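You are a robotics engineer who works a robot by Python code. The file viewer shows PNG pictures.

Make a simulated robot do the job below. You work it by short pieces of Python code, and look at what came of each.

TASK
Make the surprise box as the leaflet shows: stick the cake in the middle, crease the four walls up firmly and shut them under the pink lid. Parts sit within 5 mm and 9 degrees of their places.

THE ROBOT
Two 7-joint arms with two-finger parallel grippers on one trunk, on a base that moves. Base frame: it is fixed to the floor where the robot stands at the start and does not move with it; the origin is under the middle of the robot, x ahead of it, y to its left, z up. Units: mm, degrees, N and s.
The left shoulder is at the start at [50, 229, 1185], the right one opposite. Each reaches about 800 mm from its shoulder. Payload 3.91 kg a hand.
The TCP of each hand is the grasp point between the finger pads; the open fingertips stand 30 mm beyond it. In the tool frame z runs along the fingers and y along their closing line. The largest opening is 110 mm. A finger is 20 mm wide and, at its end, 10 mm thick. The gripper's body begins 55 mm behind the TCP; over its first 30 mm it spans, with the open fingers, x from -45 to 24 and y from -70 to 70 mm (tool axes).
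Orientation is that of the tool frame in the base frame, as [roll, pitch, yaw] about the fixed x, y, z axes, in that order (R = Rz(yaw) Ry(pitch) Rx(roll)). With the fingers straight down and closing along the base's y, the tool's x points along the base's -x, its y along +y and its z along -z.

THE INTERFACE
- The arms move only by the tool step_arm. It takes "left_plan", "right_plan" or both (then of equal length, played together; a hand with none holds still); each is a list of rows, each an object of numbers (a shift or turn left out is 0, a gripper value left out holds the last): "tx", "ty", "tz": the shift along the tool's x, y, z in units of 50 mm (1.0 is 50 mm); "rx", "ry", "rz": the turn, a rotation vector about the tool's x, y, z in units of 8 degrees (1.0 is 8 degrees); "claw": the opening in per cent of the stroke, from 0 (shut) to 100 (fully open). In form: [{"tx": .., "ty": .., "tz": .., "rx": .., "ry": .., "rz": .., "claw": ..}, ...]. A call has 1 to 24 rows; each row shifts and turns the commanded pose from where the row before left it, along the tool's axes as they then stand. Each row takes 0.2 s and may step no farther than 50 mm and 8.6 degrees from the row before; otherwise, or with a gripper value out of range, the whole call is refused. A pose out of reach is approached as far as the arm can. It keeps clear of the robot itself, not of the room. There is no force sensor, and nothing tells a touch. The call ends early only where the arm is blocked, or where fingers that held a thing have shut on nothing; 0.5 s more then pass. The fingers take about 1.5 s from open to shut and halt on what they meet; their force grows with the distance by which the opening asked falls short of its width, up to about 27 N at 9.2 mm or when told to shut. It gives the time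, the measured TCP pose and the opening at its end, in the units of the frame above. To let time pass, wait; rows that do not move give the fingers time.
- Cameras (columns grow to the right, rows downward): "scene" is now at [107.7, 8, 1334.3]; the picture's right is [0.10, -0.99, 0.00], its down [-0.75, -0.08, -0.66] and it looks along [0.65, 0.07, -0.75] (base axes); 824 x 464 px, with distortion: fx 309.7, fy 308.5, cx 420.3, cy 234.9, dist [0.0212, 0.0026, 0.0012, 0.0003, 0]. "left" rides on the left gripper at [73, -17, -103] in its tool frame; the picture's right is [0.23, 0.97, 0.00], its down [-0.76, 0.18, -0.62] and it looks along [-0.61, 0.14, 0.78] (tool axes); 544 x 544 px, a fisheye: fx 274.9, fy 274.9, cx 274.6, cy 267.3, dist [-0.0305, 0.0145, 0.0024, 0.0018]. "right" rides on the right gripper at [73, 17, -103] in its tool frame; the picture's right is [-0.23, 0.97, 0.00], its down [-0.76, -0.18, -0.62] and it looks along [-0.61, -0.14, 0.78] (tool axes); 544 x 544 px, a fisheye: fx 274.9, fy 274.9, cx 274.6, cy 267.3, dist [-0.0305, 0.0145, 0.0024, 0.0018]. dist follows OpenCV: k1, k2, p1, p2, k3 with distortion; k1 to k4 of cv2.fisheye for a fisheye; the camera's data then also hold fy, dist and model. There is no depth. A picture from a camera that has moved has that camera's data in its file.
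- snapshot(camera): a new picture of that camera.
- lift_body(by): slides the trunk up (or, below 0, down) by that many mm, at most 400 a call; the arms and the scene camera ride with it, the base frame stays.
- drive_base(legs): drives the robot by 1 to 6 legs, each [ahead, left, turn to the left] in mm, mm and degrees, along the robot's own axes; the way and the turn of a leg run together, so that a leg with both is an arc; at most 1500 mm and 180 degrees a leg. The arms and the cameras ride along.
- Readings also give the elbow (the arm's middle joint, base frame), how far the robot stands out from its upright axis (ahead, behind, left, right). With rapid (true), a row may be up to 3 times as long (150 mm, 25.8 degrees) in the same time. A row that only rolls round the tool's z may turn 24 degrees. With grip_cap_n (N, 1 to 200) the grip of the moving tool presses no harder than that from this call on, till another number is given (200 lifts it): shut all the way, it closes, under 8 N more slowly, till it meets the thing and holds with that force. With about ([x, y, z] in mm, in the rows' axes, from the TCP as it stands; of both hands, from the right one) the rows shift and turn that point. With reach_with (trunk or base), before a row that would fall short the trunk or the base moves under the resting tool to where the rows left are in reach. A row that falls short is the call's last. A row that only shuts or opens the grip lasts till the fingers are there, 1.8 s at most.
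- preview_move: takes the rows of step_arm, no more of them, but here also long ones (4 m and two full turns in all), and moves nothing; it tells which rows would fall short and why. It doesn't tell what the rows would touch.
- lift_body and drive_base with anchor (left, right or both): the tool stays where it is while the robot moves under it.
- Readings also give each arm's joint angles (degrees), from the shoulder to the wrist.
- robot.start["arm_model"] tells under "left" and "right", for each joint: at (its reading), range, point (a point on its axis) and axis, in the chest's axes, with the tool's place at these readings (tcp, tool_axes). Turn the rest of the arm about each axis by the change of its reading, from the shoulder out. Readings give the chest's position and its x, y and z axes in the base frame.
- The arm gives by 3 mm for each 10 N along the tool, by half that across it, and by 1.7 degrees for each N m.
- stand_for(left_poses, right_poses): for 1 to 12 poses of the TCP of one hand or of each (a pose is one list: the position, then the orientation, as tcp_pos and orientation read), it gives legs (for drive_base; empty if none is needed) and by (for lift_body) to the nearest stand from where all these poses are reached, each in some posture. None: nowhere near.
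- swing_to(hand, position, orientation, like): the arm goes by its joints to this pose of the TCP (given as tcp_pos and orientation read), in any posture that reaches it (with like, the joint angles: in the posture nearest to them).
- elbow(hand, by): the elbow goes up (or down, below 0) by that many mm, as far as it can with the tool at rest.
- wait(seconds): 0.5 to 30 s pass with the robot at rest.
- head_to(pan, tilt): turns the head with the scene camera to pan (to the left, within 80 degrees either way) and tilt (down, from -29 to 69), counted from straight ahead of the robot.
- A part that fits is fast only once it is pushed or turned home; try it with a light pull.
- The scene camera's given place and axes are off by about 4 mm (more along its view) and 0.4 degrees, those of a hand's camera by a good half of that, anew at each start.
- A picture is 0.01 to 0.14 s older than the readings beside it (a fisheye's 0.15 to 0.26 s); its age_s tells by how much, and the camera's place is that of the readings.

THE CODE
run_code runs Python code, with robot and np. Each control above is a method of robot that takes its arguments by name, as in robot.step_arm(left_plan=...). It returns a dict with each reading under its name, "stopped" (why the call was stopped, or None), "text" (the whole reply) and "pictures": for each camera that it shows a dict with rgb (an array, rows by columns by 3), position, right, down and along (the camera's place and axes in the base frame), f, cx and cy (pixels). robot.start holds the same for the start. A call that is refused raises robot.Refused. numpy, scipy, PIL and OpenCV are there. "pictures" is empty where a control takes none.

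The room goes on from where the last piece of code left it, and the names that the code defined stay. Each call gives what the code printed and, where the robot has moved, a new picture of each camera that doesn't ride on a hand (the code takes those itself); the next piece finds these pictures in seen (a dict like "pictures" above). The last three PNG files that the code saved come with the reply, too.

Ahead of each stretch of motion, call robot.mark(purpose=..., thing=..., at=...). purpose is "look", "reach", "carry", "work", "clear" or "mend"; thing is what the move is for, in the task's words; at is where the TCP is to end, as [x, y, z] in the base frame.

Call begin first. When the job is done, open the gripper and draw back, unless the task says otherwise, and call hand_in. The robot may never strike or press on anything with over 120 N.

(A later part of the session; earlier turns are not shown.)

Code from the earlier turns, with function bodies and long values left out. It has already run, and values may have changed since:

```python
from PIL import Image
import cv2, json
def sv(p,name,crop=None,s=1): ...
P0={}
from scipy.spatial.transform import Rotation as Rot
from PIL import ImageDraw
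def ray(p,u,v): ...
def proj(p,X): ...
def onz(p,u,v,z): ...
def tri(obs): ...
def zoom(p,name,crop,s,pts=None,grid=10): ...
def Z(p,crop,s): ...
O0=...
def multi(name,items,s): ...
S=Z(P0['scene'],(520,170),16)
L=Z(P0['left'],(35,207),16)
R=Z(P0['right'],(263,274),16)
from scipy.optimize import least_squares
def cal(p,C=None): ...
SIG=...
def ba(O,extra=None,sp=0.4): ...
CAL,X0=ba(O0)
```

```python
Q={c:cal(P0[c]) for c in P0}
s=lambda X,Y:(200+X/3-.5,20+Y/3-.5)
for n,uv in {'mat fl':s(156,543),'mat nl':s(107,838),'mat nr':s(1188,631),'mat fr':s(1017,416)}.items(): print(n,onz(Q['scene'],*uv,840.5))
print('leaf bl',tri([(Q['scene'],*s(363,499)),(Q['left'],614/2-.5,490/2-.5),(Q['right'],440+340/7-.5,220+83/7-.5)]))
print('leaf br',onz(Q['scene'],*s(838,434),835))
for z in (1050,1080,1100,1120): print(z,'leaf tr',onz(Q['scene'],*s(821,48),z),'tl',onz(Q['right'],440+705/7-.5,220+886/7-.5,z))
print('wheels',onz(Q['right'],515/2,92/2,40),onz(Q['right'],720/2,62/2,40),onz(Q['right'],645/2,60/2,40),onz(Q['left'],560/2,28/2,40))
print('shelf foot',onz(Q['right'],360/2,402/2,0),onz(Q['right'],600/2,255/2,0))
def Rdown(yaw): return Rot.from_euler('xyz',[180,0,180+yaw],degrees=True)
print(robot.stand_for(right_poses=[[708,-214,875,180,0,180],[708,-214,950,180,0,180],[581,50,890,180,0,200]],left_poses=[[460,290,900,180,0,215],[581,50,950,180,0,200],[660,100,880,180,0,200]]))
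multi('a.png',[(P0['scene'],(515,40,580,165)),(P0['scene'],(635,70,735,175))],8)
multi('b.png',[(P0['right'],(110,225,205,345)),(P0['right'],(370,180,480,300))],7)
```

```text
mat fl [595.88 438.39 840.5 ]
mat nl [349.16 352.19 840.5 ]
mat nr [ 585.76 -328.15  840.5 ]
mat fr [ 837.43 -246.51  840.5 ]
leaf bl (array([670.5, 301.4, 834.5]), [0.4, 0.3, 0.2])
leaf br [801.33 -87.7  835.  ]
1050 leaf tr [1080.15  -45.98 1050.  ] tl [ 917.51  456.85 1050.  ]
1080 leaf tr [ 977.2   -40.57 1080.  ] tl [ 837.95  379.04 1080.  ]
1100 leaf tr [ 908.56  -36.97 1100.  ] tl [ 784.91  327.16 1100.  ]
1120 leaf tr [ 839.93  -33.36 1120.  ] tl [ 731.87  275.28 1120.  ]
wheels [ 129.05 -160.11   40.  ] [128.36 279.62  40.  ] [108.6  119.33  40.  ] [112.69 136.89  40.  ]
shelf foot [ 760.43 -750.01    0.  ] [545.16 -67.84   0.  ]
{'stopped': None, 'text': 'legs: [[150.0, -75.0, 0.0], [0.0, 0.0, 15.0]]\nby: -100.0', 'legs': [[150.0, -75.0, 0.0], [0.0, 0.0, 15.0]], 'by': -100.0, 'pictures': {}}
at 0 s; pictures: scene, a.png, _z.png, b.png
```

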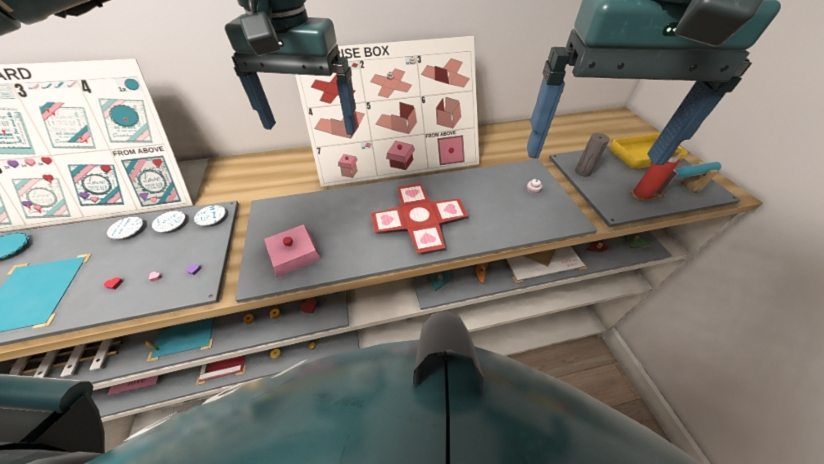

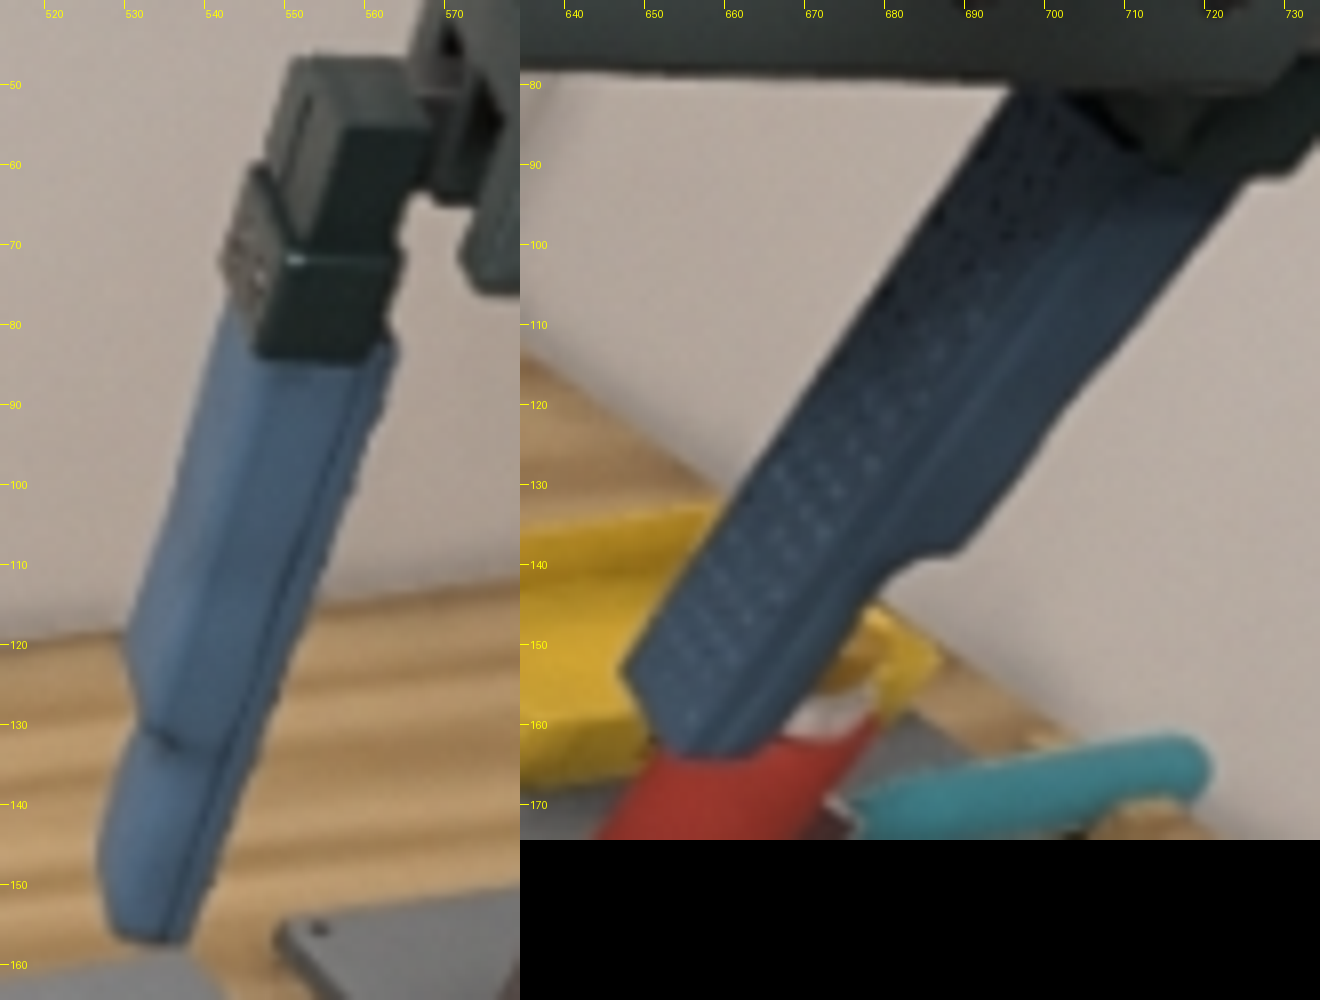

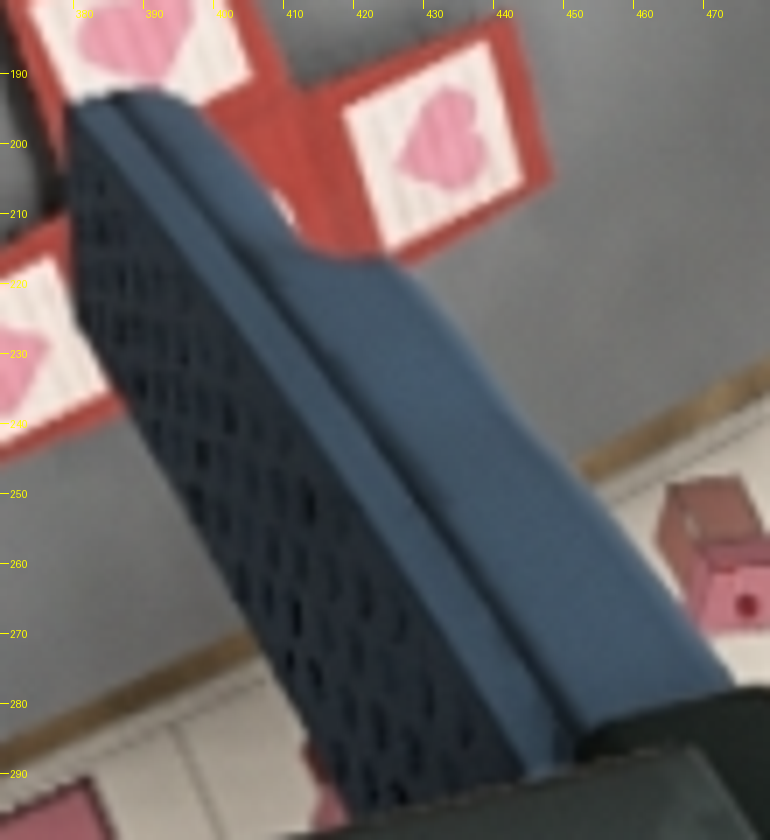

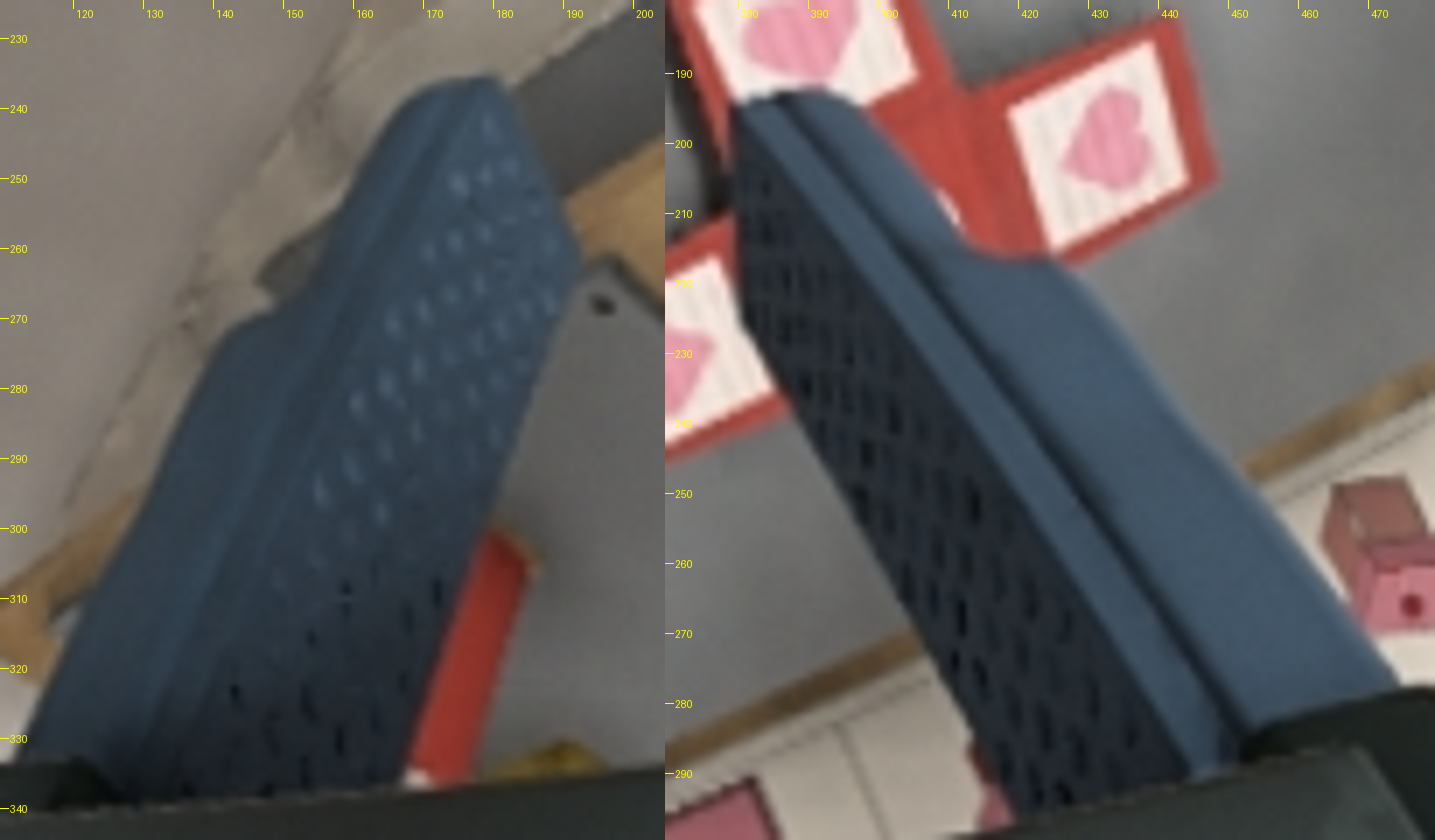

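```python
AM=robot.start['arm_model']
def fk(h,q):
    m=AM[h];Rm=np.eye(3);t=np.zeros(3);pts=[]
    for i in range(7):
        a=np.array(m['axis'][i]);p=np.array(m['point'][i]);pts.append(Rm@p+t)
        Ri=Rot.from_rotvec(a/np.linalg.norm(a)*np.radians(q[i]-m['at'][i])).as_matrix()
        t=Rm@(p-Ri@p)+t;Rm=Rm@Ri
    return Rm@np.array(m['tcp'])+t,Rot.from_matrix(Rm@np.array(m['tool_axes']).T),pts
def ik(h,p,Rt,q0=None):
    m=AM[h];q0=np.array(m['at'] if q0 is None else q0);lo,hi=np.array(m['range']).T
    def f(q):
        a,b,_=fk(h,q);return np.concatenate([a-p,(b*Rt.inv()).as_rotvec()*200,(q-q0)*0.01])
    s=least_squares(f,np.clip(q0,lo+.01,hi-.01),bounds=(lo,hi));return s.x.round(0),round(np.linalg.norm(s.fun[:6]),1),fk(h,s.x)[2][3].round(0)
def Rt(yaw=0,side=0,fwd=0):  # side>0: fingers point to the left; fwd>0: fingers point ahead
    return Rot.from_euler('z',yaw,degrees=True)*Rot.from_euler('y',-fwd,degrees=True)*Rot.from_euler('x',side,degrees=True)*Rdown(0)
print(Rt(0,30).as_matrix()[:,2],Rt(0,0,30).as_matrix()[:,2])
for D in (430,):
  ch=np.array([-D,0,1186.])
  for n,h,p,Rr in [('cake','right',[32,-292,875],Rt()),('cakeup','right',[32,-292,950],Rt()),('place','right',[0,0,887],Rt()),('place30','right',[0,0,887],Rt(30)),
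     ('N pinch','right',[-95,0,878],Rt()),('N end','right',[-80,0,900],Rt(-90,40)),('N end2','right',[-80,0,900],Rt(90,-40)),('R end','right',[0,-80,900],Rt(0,40)),('R end top','right',[0,10,960],Rt(0,40)),('R pinch','right',[0,-95,878],Rt(90)),
     ('F pinch','left',[95,0,878],Rt()),('F end','left',[70,0,900],Rt(-90,-30)),('F end r','right',[70,0,900],Rt(90,30)),('L end','left',[0,80,900],Rt(0,-40)),('L pinch','left',[0,95,878],Rt(-90)),('lid','left',[-34,267,897],Rt(16)),('lidon','left',[0,0,990],Rt(0))]:
    print(D,n,*ik(h,np.array(p)-ch,Rr))
```

```text
[ 0.    0.5  -0.87] [ 0.5   0.   -0.87]
430 cake [  71.   56.  -86.   97. -102.   79. -138.] 0.0 [ 230. -474.  -62.]
430 cakeup [  77.   58.  -81.  101.  -97.   89. -137.] 0.0 [ 228. -481.  -38.]
430 place [  74.   14.  -90.   91. -106.   86. -103.] 0.0 [ 343. -287.  -85.]
430 place30 [  75.   14.  -92.   91. -104.   85. -133.] 0.0 [ 345. -287.  -78.]
430 N pinch [  69.   17.  -92.  110. -111.   89.  -87.] 0.0 [ 332. -301. -108.]
430 N end [  56.   15.  -94.  124. -164.  107.    9.] 0.0 [ 303. -290. -170.]
430 N end2 [  91.    4. -121.  124. -140.   89. -139.] 0.0 [ 361. -234.   -6.]
430 R end [  55.   46.  -71.  104.  -89.   57. -133.] 0.0 [ 243. -437. -126.]
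430 R end top [  62.   32.  -71.  104.  -95.   62. -116.] 0.0 [ 295. -378. -120.]
430 R pinch [ 116.    8. -147.  110.  -91.   34. -172.] 39.0 [ 335. -262.  118.]
430 F pinch [  83.    5. -102.   63.  -91.   76. -121.] 0.0 [357. 238. -44.]
430 F end [  78.   12.  -89.   81.  -90.   89. -172.] 135.3 [351. 272. -63.]
430 F end r [  78.   12.  -89.   81.  -90.   89. -172.] 135.3 [ 351. -272.  -63.]
430 L end [  71.   47.  -92.  104.  -79.   46. -135.] 0.0 [263. 443. -72.]
430 L pinch [ 116.    8. -147.  110.  -91.   34. -172.] 39.0 [335. 261. 118.]
430 lid [  87.   61. -105.  115.  -99.   74. -109.] 0.0 [215. 492. -15.]
430 lidon [  95.   15.  -97.   94.  -86.   84. -101.] 0.0 [354. 290.  22.]
at 0 s; pictures: none, as the robot has not moved
```

```python
TH=19.3;C0=np.array([580.9,50.4,0])
RW=Rot.from_euler('z',TH,degrees=True)
def W(u,v,z): return C0+RW.apply([u,v,z])
def toW(X): return RW.inv().apply(np.array(X,float)-C0)
D=W(-440,0,0)[:2]-np.array([0,1.]);h=np.radians(TH)/2
leg=np.array([[np.cos(h),np.sin(h)],[-np.sin(h),np.cos(h)]])@D*h/np.sin(h)
print(D,leg)
robot.mark(purpose='reach',thing='cake',at=[float(x) for x in W(-50,-146,1176)])
st=robot.drive_base(legs=[[float(leg[0]),float(leg[1]),TH]])
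print(st['text'])
def snap(cs=('scene','left','right')):
    o={}
    for c in cs:
        o[c]=robot.snapshot(camera=c)['pictures'][c];o[c]['cam']=c
    return o
P1=snap()
sv(P1['left'],'b.png',None,2);sv(P1['right'],'c.png',None,2)
```

```text
[165.63 -96.03] [ 147.89 -123.01]
time: 2.0
left_tcp_pos: [569.3, 261.1, 1121.8]
left_orientation: [-179.9, 0.1, -160.7]
left_finger_gap: 110.0
left_joint angles: [107.2, 39.8, -92.3, 87.7, -77.1, 99.2, -131.3]
left_elbow: [300.8, 387.3, 1258.0]
right_tcp_pos: [580.5, -104.9, 1175.7]
right_orientation: [179.9, 0.0, -160.7]
right_finger_gap: 110.2
right_joint angles: [99.2, 37.3, -66.6, 107.3, -73.1, 114.9, -104.7]
right_elbow: [579.8, -374.5, 1231.8]
trunk travel left (down, up): [-405.0, 98.0]
robot x, y, heading: [164.0, -90.6, 19.2]
stands out: [548.0, 295.0, 476.0, 470.0]
chest position: [163.4, -96.2, 1186.1]
chest axes: [[0.9439, 0.3303, -0.0003], [-0.3303, 0.9439, 0.0002], [0.0003, -0.0001, 1.0]]
head pan, tilt: [5.8, 48.9]
at 2 s; pictures: scene, b.png, c.png
```

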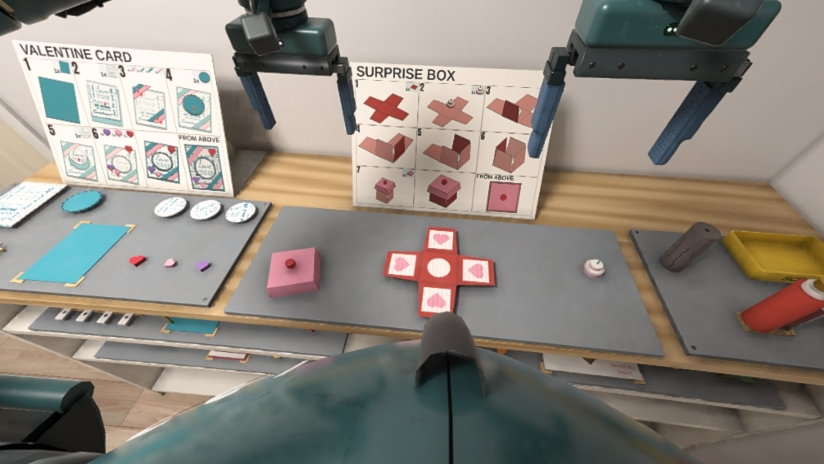

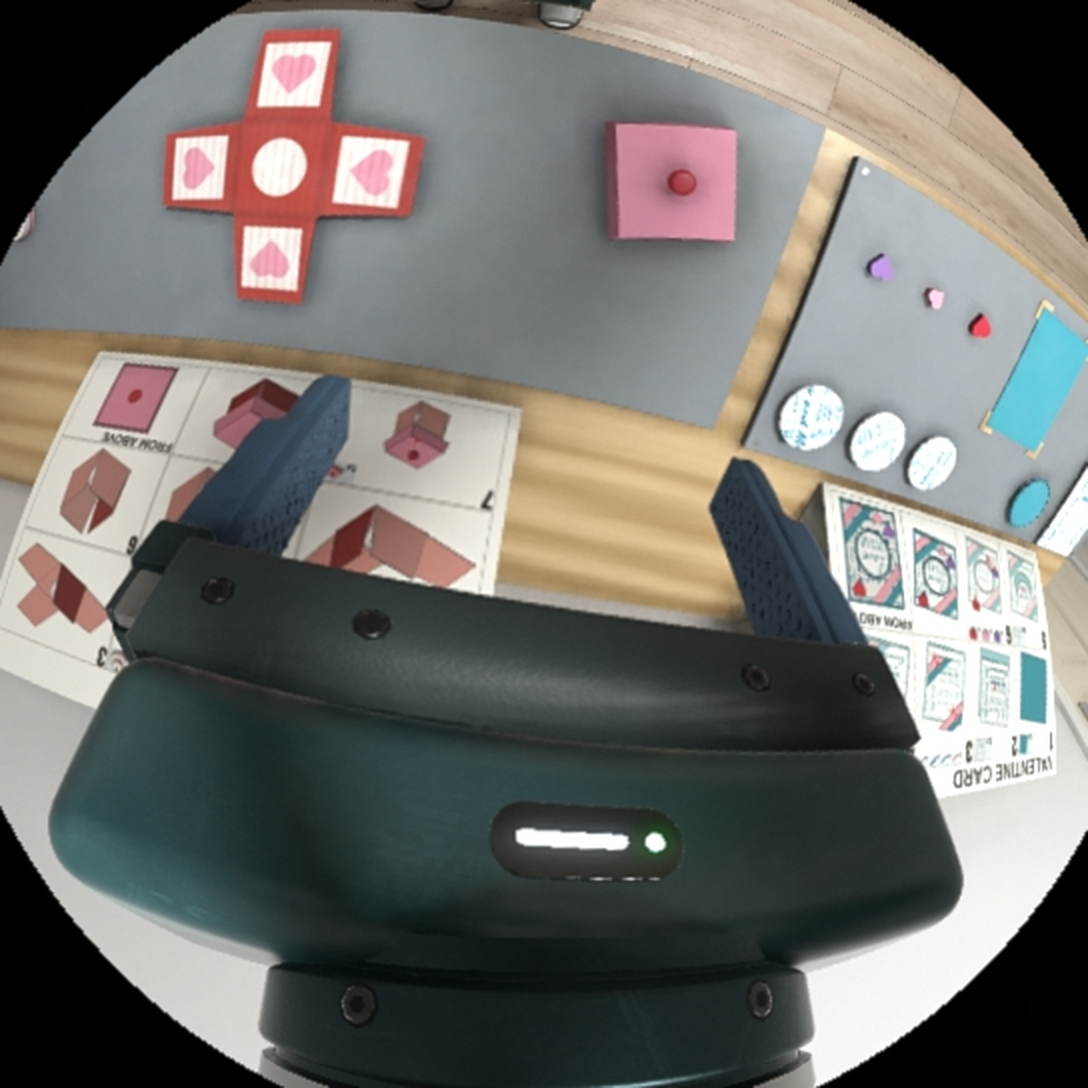

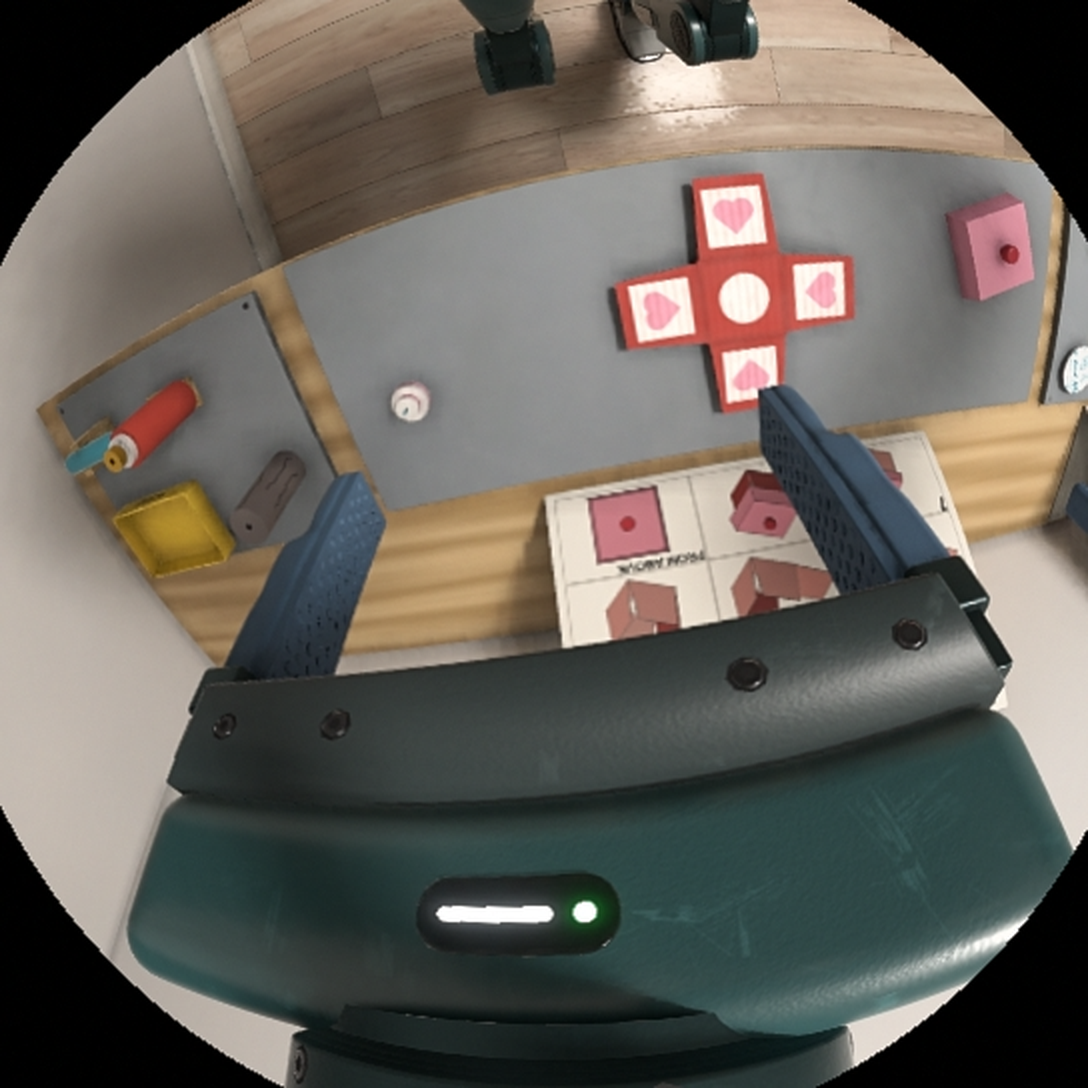

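```python
from scipy.ndimage import map_coordinates, gaussian_filter
def edge(p,A,B,chan,sign,w=3,n=24,m=0.15,inside=None):
    # subpixel edge points near the projected segment A-B; sign=+1: brighter towards 'inside'
    q=cal(p);img=chan(p['rgb'].astype(float));out=[]
    for t in np.linspace(m,1-m,n):
        X=A+(B-A)*t;a,b,c=proj(q,[X,X+(B-A)*.01,X+(inside-X)*.01]);d=(b-a)/np.linalg.norm(b-a);nn=np.array([-d[1],d[0]])
        if nn@(c-a)<0: nn=-nn
        s=np.arange(-w-2,w+2.01,.1);v=map_coordinates(img,[a[1]+s*nn[1],a[0]+s*nn[0]],order=1,mode='nearest')
        g=gaussian_filter(np.gradient(v,.1),5);g=g*sign if sign else abs(g);i=20+np.argmax(g[20:-20])
        ww=np.clip(g[i-15:i+16]-.3*g[i],0,None)
        if ww.sum()>0: out.append((*(a+nn*(ww@s[i-15:i+16])/ww.sum()),g[i]))
    return np.array(out)
def plane(p,E,ming):
    if len(E)==0: return None
    E=E[E[:,2]>ming]
    if len(E)<12: return None
    D=np.array([ray(p,u,v)[1] for u,v,_ in E]);k=np.ones(len(D),bool)
    for it in range(4):
        nn=np.linalg.svd(D[k])[2][-1];e=abs(D@nn)*p['f'];k=e<max(.3,2*np.median(e))
    if k.sum()<12 or np.sqrt(np.mean(e[k]**2))>.25: return None
    return nn,D.mean(0)
def quad(p,Xs,chan,sign,w=3,ming=15):
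    Xs=[np.array(x,float) for x in Xs];c=np.mean(Xs,0)
    pl=[plane(p,edge(p,Xs[i],Xs[(i+1)%4],chan,sign,w,inside=c),ming) for i in range(4)];o=[]
    for i in range(4):
        if pl[i] is None or pl[i-1] is None: o.append(None);continue
        d=np.cross(pl[i][0],pl[i-1][0]);d*=np.sign(d@pl[i][1]);o.append((p,*proj(p,p['position']+d*100)[0]))
    return o
G=lambda im:im[...,1];Rc=lambda im:im[...,0]
DIR={'N':np.array([-1,0.]),'R':np.array([0,-1.]),'F':np.array([1,0.]),'L':np.array([0,1.])}
def FL(k,r,t,z):
    d=DIR[k];e=np.array([-d[1],d[0]]);return W(*(d*r+e*t),z)
QU={k:[FL(k,45,-24.3,852.7),FL(k,92.5,-24.3,852.7),FL(k,92.5,24.3,852.7),FL(k,45,24.3,852.7)] for k in DIR}
QU['lid']=[X0[k] for k in('lid_tf+','lid_tf-','lid_tn-','lid_tn+')]
OB={}
def addobs(p,keys=None,w=3):
    for k in keys or QU:
        o=quad(p,QU[k],Rc if k=='lid' else G,1,w,ming=10 if k=='lid' else 25)
        for i,x in enumerate(o):
            if x: OB.setdefault(k+str(i),[]).append(x)
        print(p['cam'],k,[None if x is None else (np.array(x[1:])-proj(cal(p),QU[k][i])[0]).round(1).tolist() for i,x in enumerate(o)])
for P in (P0,P1):
    for c in P: addobs(P[c])
def ba2(O,extra=None,sp=0.15):
    ks=[k for k in O if len(O[k])>1];cs=list(SIG);pics={id(p):p for k in ks for p,_,_ in O[k]};ids=list(pics)
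    by={i:[(j,u,v) for j,k in enumerate(ks) for p,u,v in O[k] if id(p)==i] for i in ids}
    n=len(ids);x0=np.concatenate([CAL[c] for c in cs]+[np.zeros(6*n)]+[tri([(cal(p),u,v) for p,u,v in O[k]])[0] for k in ks])
    def f(x):
        C={c:x[6*i:6*i+6] for i,c in enumerate(cs)};N=x[18:18+6*n].reshape(-1,6);X=x[18+6*n:].reshape(-1,3)
        r=[C[c]/SIG[c] for c in cs]+[(N/[.5,.5,.5,.07,.07,.07]).ravel()]
        for a,i in enumerate(ids):
            p=pics[i];b=np.array(by[i]);q=cal(p,{p['cam']:C[p['cam']]+N[a]})
            r.append(((proj(q,X[b[:,0].astype(int)])-b[:,1:])/sp).ravel())
        if extra: r.append(extra(C,dict(zip(ks,X))))
        return np.concatenate(r)
    s=least_squares(f,x0,loss='soft_l1',f_scale=2);x=s.x
    print('rms px',np.sqrt(np.mean(s.fun[18+6*n:]**2))*sp,'noise',np.sqrt(np.mean(s.fun[18:18+6*n]**2)))
    sd=np.sqrt(np.diag(np.linalg.inv(s.jac.T@s.jac)));print('sd cal',sd[:18],'sd pt',sd[18+6*n:21+6*n])
    for a,i in enumerate(ids): pics[i]['noise']=x[18+6*a:24+6*a]
    return {c:x[6*i:6*i+6] for i,c in enumerate(cs)},dict(zip(ks,x[18+6*n:].reshape(-1,3)))
CAL,X1=ba2(OB);print(CAL)
for k in sorted(X1): print(k,toW(X1[k]).round(1))
sv(P1['scene'],'a.png',(345,55,555,225),6)
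multi('b.png',[(P1['scene'],(578,252,610,284)),(P1['right'],(189,185,221,217))],20)
```

```text
scene N [[0.1, -0.2], [-0.1, -0.1], [-0.1, -0.0], [-0.1, -0.1]]
scene R [[0.1, -0.1], [0.2, -0.1], [0.4, -0.1], [0.0, -0.1]]
scene F [[0.1, -0.2], [-0.1, -0.4], [0.3, -0.1], [-0.0, 0.1]]
scene L [[0.0, -0.1], [0.0, -0.1], [0.1, -0.1], [0.1, -0.0]]
scene lid [[-0.2, 0.3], [-0.1, 0.3], [0.4, -0.1], [-0.1, 0.1]]
left N [[-0.1, 0.2], [-0.1, 0.1], [0.0, 0.1], [-0.1, 0.3]]
left R [[-0.1, 0.1], [-0.4, 0.4], [-0.4, 0.2], [-0.3, 0.1]]
left F [None, None, [-0.4, 0.2], None]
left L [[-0.2, 0.2], [-0.3, 0.2], [-0.0, 0.3], [-0.2, 0.2]]
left lid [[-0.1, 0.0], [0.0, -0.0], [-0.2, 0.1], [-0.2, -0.1]]
right N [None, [-0.2, 0.2], [-0.1, 0.2], None]
right R [[-0.0, 0.3], [-0.3, 0.5], [-0.3, 0.3], [-0.2, 0.3]]
right F [None, None, None, None]
right L [[-0.0, 0.2], [-0.1, 0.2], [0.0, 0.3], [0.0, 0.3]]
right lid [[-0.0, 0.2], [-0.2, -0.2], [-0.1, 0.2], [0.2, -0.1]]
scene N [[0.5, -1.2], [0.4, -1.0], [0.3, -1.9], [0.2, -1.1]]
scene R [[0.3, -1.2], [0.4, -1.3], [0.5, -1.0], [0.4, -1.1]]
scene F [[0.2, -1.0], [0.5, -0.9], [0.5, -1.2], [0.5, -1.1]]
scene L [[0.4, -1.2], [0.5, -0.9], [0.6, -1.2], [0.5, -1.1]]
scene lid [[0.7, -1.0], [0.7, -0.6], [1.0, -1.3], [1.0, -1.1]]
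left N [[-0.5, 2.2], [-0.5, 2.1], [-0.2, 2.4], [-0.2, 2.2]]
left R [[-0.2, 2.1], [-0.3, 2.2], [-0.2, 1.8], [-0.1, 1.9]]
left F [[-0.2, 2.0], [-0.2, 1.8], [-0.5, 1.9], [-0.5, 1.9]]
left L [[-0.5, 2.0], [-0.9, 2.0], [-0.8, 2.3], [-0.6, 2.2]]
left lid [[-1.6, 1.5], [-1.2, 2.1], [-1.6, 1.9], [-1.5, 1.2]]
right N [[-0.4, 1.8], [-0.2, 1.9], [0.2, 1.9], [-0.1, 1.8]]
right R [[-0.2, 1.9], [-0.1, 1.9], [-0.3, 1.6], [-0.2, 1.5]]
right F [[-0.1, 1.5], None, None, [-0.3, 1.6]]
right L [[-0.3, 1.5], [-0.5, 1.5], [-0.4, 1.8], [-0.2, 1.8]]
right lid [[-0.6, 1.3], [-0.8, 1.1], [-0.5, 1.6], [-0.2, 1.2]]
rms px 0.07473580550901564 noise 0.4593012911020623
sd cal [1.62 1.79 2.08 0.16 0.17 0.14 1.25 1.41 1.94 0.14 0.17 0.13 1.48 1.36 2.08 0.15 0.17 0.13] sd pt [1.55 1.49 2.69]
{'scene': array([ 1.57,  1.87, -2.15, -0.45,  0.53, -0.11]), 'left': array([ 2.78,  2.34, -1.96,  0.09,  0.32,  0.03]), 'right': array([-0.53, -1.12,  3.92,  0.16, -0.26, -0.06])}
F0 [ 49.4 -24.3 844.5]
F1 [ 97.7 -24.5 844.4]
F2 [ 97.7  24.6 844.5]
F3 [ 49.3  24.9 844.5]
L0 [ 28.2  46.  844.8]
L1 [ 28.1  94.1 844.8]
L2 [-20.9  94.3 844.8]
L3 [-21.1  46.  844.8]
N0 [-42.   24.9 844.7]
N1 [-90.5  25.  844.8]
N2 [-90.2 -24.1 844.9]
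N3 [-42.  -24.2 844.6]
R0 [-20.9 -45.4 844.6]
R1 [-20.8 -94.1 844.5]
R2 [ 28.3 -94.2 844.3]
R3 [ 28.3 -45.5 844.4]
lid0 [ -4.8 319.9 858.1]
lid1 [ 17.6 244.2 857.9]
lid2 [-58.1 221.7 858.4]
lid3 [-80.5 297.3 858.6]
at 2 s; pictures: a.png, _z.png, b.png
```

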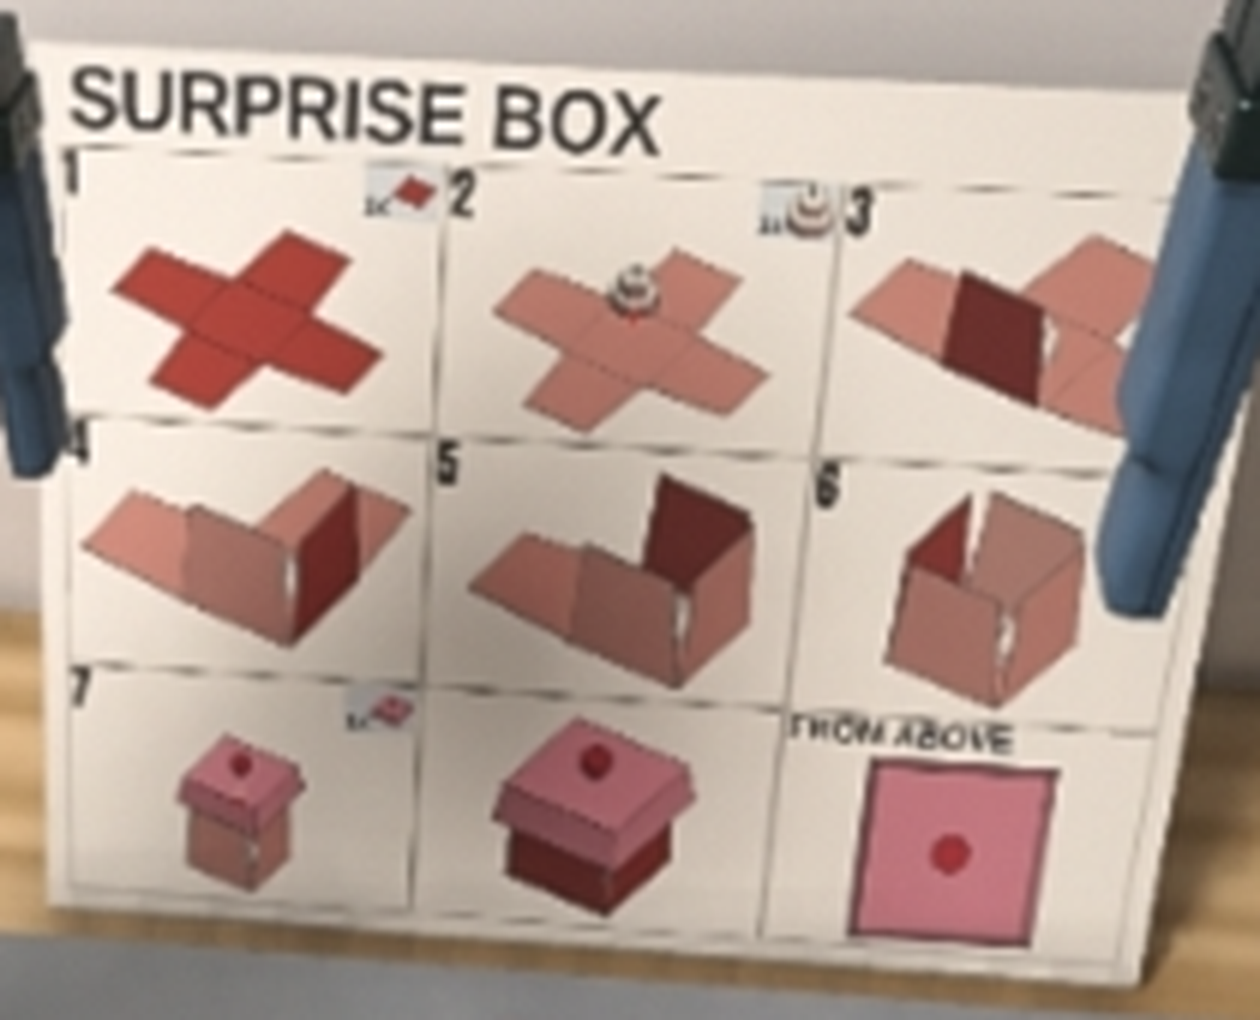

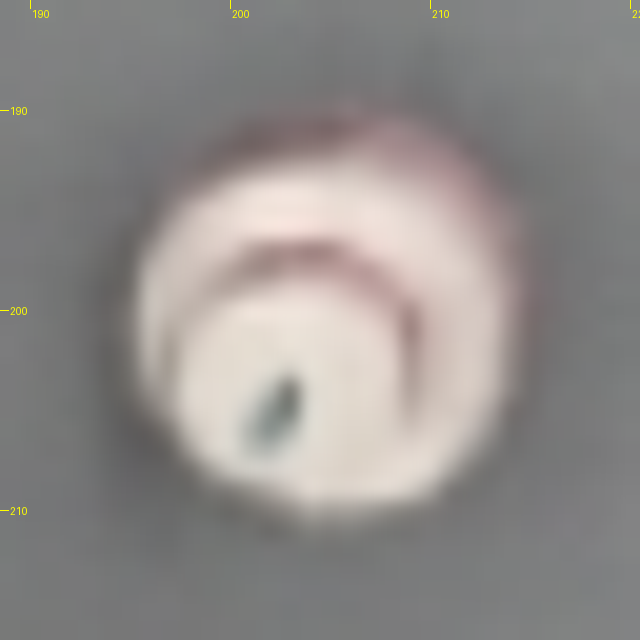

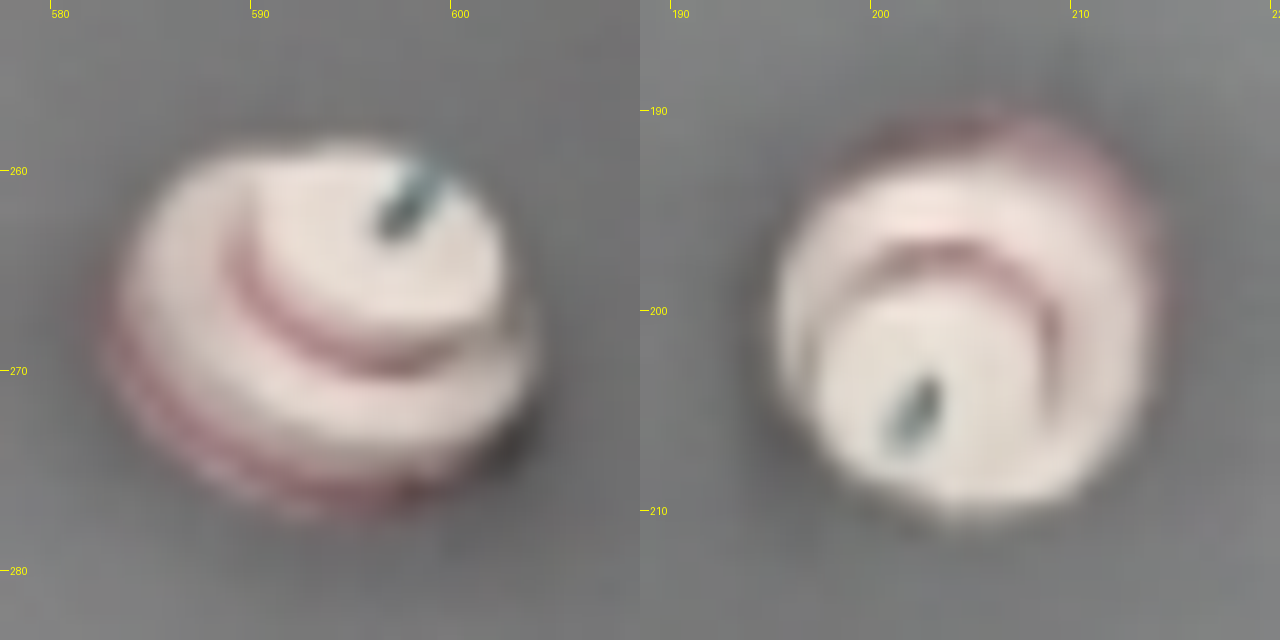

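```python
OB['cake']=O0['caketop']+[Z(P1['scene'],(578,252),20)(386,229),Z(P1['right'],(189,185),20)(290,387)]
ck,e=tri([(cal(p),u,v) for p,u,v in OB['cake']]);print(toW(ck),e)
def pose(st,h): return np.array(st[h+'_tcp_pos'],float),Rot.from_euler('xyz',st[h+'_orientation'],degrees=True)
CMD={h:[*pose(st,h),100.] for h in('left','right')}
def RWt(yaw=0,side=0,fwd=0): return RW*Rt(yaw,side,fwd)
def bez(h,ctrl,R1=None,claw=None,n=None,v=38,start=None,ease=.5):
    # smooth curve from the commanded pose through control points (base frame)
    p0,R0,c0=start or CMD[h];R1=R0 if R1 is None else R1;claw=c0 if claw is None else claw
    Cn=np.array([p0]+list(ctrl),float);t=np.linspace(0,1,200)[:,None,None];B=np.repeat(Cn[None],200,0)
    while B.shape[1]>1: B=B[:,:-1]*(1-t)+B[:,1:]*t
    B=B[:,0];s=np.r_[0,np.cumsum(np.linalg.norm(np.diff(B,axis=0),axis=1)+1e-9)];rv=(R0.inv()*R1).as_rotvec()
    n=n or int(max(1,np.ceil(s[-1]/v),np.ceil(np.degrees(np.linalg.norm(rv))/6.5)));o=[]
    for i in range(1,n+1):
        x=i/n;x=(1-ease)*x+ease*(3*x*x-2*x**3)
        o.append([np.array([np.interp(x*s[-1],s,B[:,j]) for j in range(3)]),R0*Rot.from_rotvec(rv*x),claw])
    return o
def rows(h,path):
    p,Rr,_=CMD[h];o=[]
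    for q,Rq,c in path:
        d=Rr.inv().apply(q-p)/50;r=np.degrees((Rr.inv()*Rq).as_rotvec())/8
        o.append(dict(zip(['tx','ty','tz','rx','ry','rz','claw'],[round(float(x),5) for x in(*d,*r,c)])));p,Rr=q,Rq
    return o
def show(h):
    p,Rr=pose(st,h);print(h,'W',toW(p).round(1),'err',(toW(p)-toW(CMD[h][0])).round(1),'rot err',np.degrees((RW.inv()*Rr*CMD[h][1].inv()*RW).as_rotvec()).round(1),'gap',st[h+'_finger_gap'],'q',st[h+'_joint angles'],'t',st['time'],'stop',st['stopped'])
def go(left=None,right=None,**kw):
    global st
    pl={h:list(p) for h,p in(('left',left),('right',right)) if p};n=max(len(p) for p in pl.values())
    for h in pl: pl[h]+= [pl[h][-1]]*(n-len(pl[h]))
    st=robot.step_arm(**{h+'_plan':rows(h,pl[h]) for h in pl},**kw)
    for h in pl: CMD[h]=list(pl[h][-1]);show(h)
    if st['stopped']: print(st['text']);raise RuntimeError('stopped')
def mark(pu,th,at): robot.mark(purpose=pu,thing=th,at=[round(float(x),1) for x in at])
tgt=np.array([ck[0],ck[1],925.])
path=bez('right',[tgt+[0,0,90],tgt],RWt(),55)
print(robot.preview_move(right_plan=rows('right',path))['text'])
mark('reach','cake',tgt);go(right=path)
print(st['text'])
P2=snap();sv(P2['right'],'a.png',None,2)
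```

```text
[  36.05 -295.52  856.9 ] [0.4, 0.7, 0.3, 0.0, 0.5]
every row is in reach
right W [  34.7 -295.2  926.5] err [-1.4  0.3  1.5] rot err [-0.   0.1  0. ] gap 60.2 q [81.0, 55.6, -90.3, 95.9, -95.9, 83.0, -139.3] t 4.3 stop None
time: 4.3
left_tcp_pos: [569.3, 261.1, 1121.9]
left_orientation: [-179.9, 0.2, -160.7]
left_finger_gap: 110.0
left_joint angles: [107.2, 39.8, -92.3, 87.7, -77.1, 99.2, -131.3]
left_elbow: [300.8, 387.3, 1258.0]
right_tcp_pos: [711.2, -216.8, 926.5]
right_orientation: [-180.0, -0.1, -160.7]
right_finger_gap: 60.2
right_joint angles: [81.0, 55.6, -90.3, 95.9, -95.9, 83.0, -139.3]
right_elbow: [545.4, -467.4, 1154.9]
right joints allow a turn about the tool's z of: [310.0, -30.0]
trunk travel left (down, up): [-405.0, 98.0]
robot x, y, heading: [164.4, -90.9, 19.2]
stands out: [548.0, 295.0, 476.0, 536.0]
chest position: [163.5, -96.3, 1186.1]
chest axes: [[0.9438, 0.3306, 0.0], [-0.3306, 0.9438, 0.0], [0.0, 0.0, 1.0]]
head pan, tilt: [5.8, 48.9]
at 4 s; pictures: scene, a.png
```

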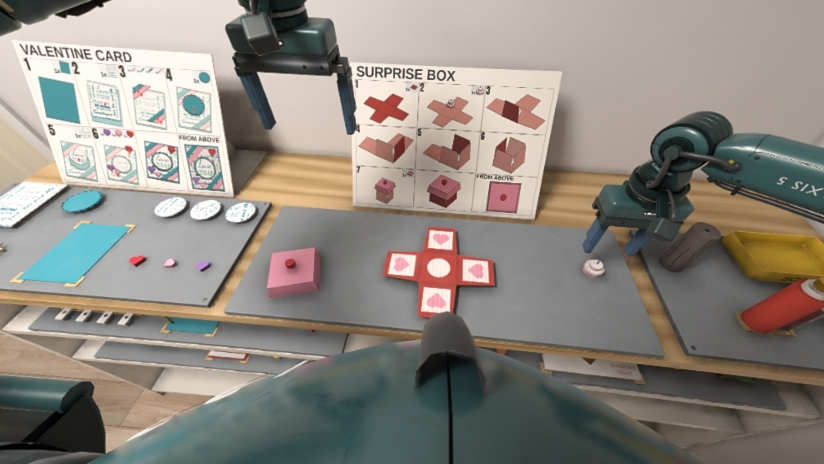

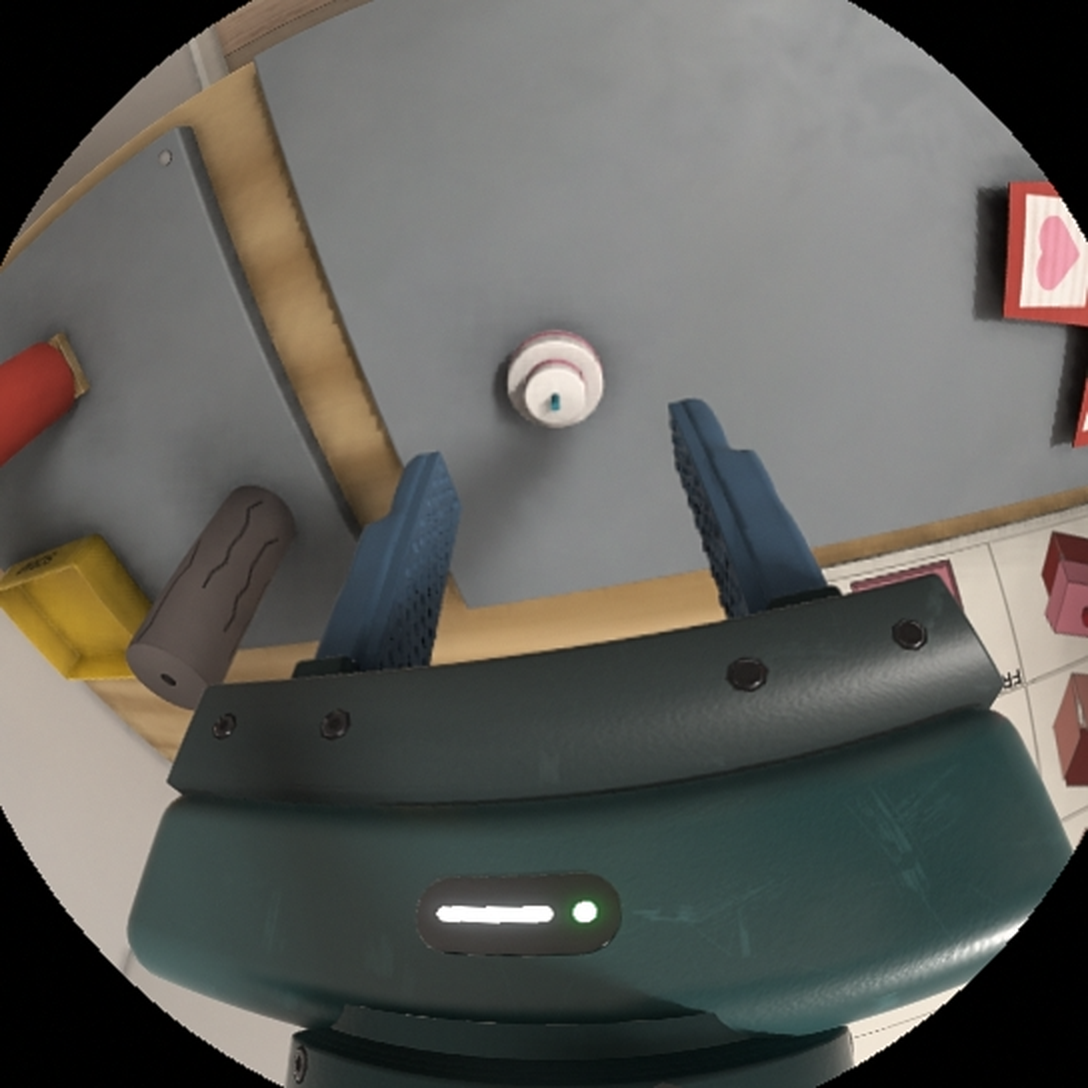

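```python
def zoomim(p,crop,s,pts=None,grid=10,gain=1):
    im=Image.fromarray(np.clip(p['rgb']*float(gain),0,255).astype(np.uint8)).crop(crop); im=im.resize((im.width*s,im.height*s),Image.BICUBIC)
    d=ImageDraw.Draw(im)
    if pts is not None:
        for u,v in proj(cal(p),pts):
            X=(u+.5-crop[0])*s;Y=(v+.5-crop[1])*s; d.ellipse([X-2,Y-2,X+2,Y+2],fill='lime')
    return im
def multi(name,items,s,gain=1):
    ims=[zoomim(it[0],it[1],it[3] if len(it)>3 else s,it[2] if len(it)>2 else None,gain=gain) for it in items]
    o=Image.new('RGB',(sum(i.width for i in ims),max(i.height for i in ims)));x=0
    for i in ims:o.paste(i,(x,0));x+=i.width
    o.save(name)
def tips(st,h,w=10):
    p,Rr=pose(st,h);g=st[h+'_finger_gap']/2
    return p+Rr.apply([[a*w,b*g,30] for b in(-1,1) for a in(1,-1)])
st2=st
multi('a.png',[(P2['right'],(245,155,310,220)),(P2['right'],(480,85,544,165))],11)
multi('b.png',[(P2['right'],(190,215,240,275),tips(st,'right')),(P2['right'],(320,190,370,250),tips(st,'right')),(P2['scene'],(570,205,660,265),tips(st,'right'))],8,1.4)
s0=robot.start
multi('c.png',[(P0['right'],(160,225,205,280),tips(s0,'right')),(P0['right'],(365,185,410,240),tips(s0,'right')),(P0['left'],(145,180,190,235),tips(s0,'left')),(P0['left'],(345,220,390,275),tips(s0,'left'))],9,1.4)
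```

```text
at 4 s; pictures: a.png, b.png, c.png
```

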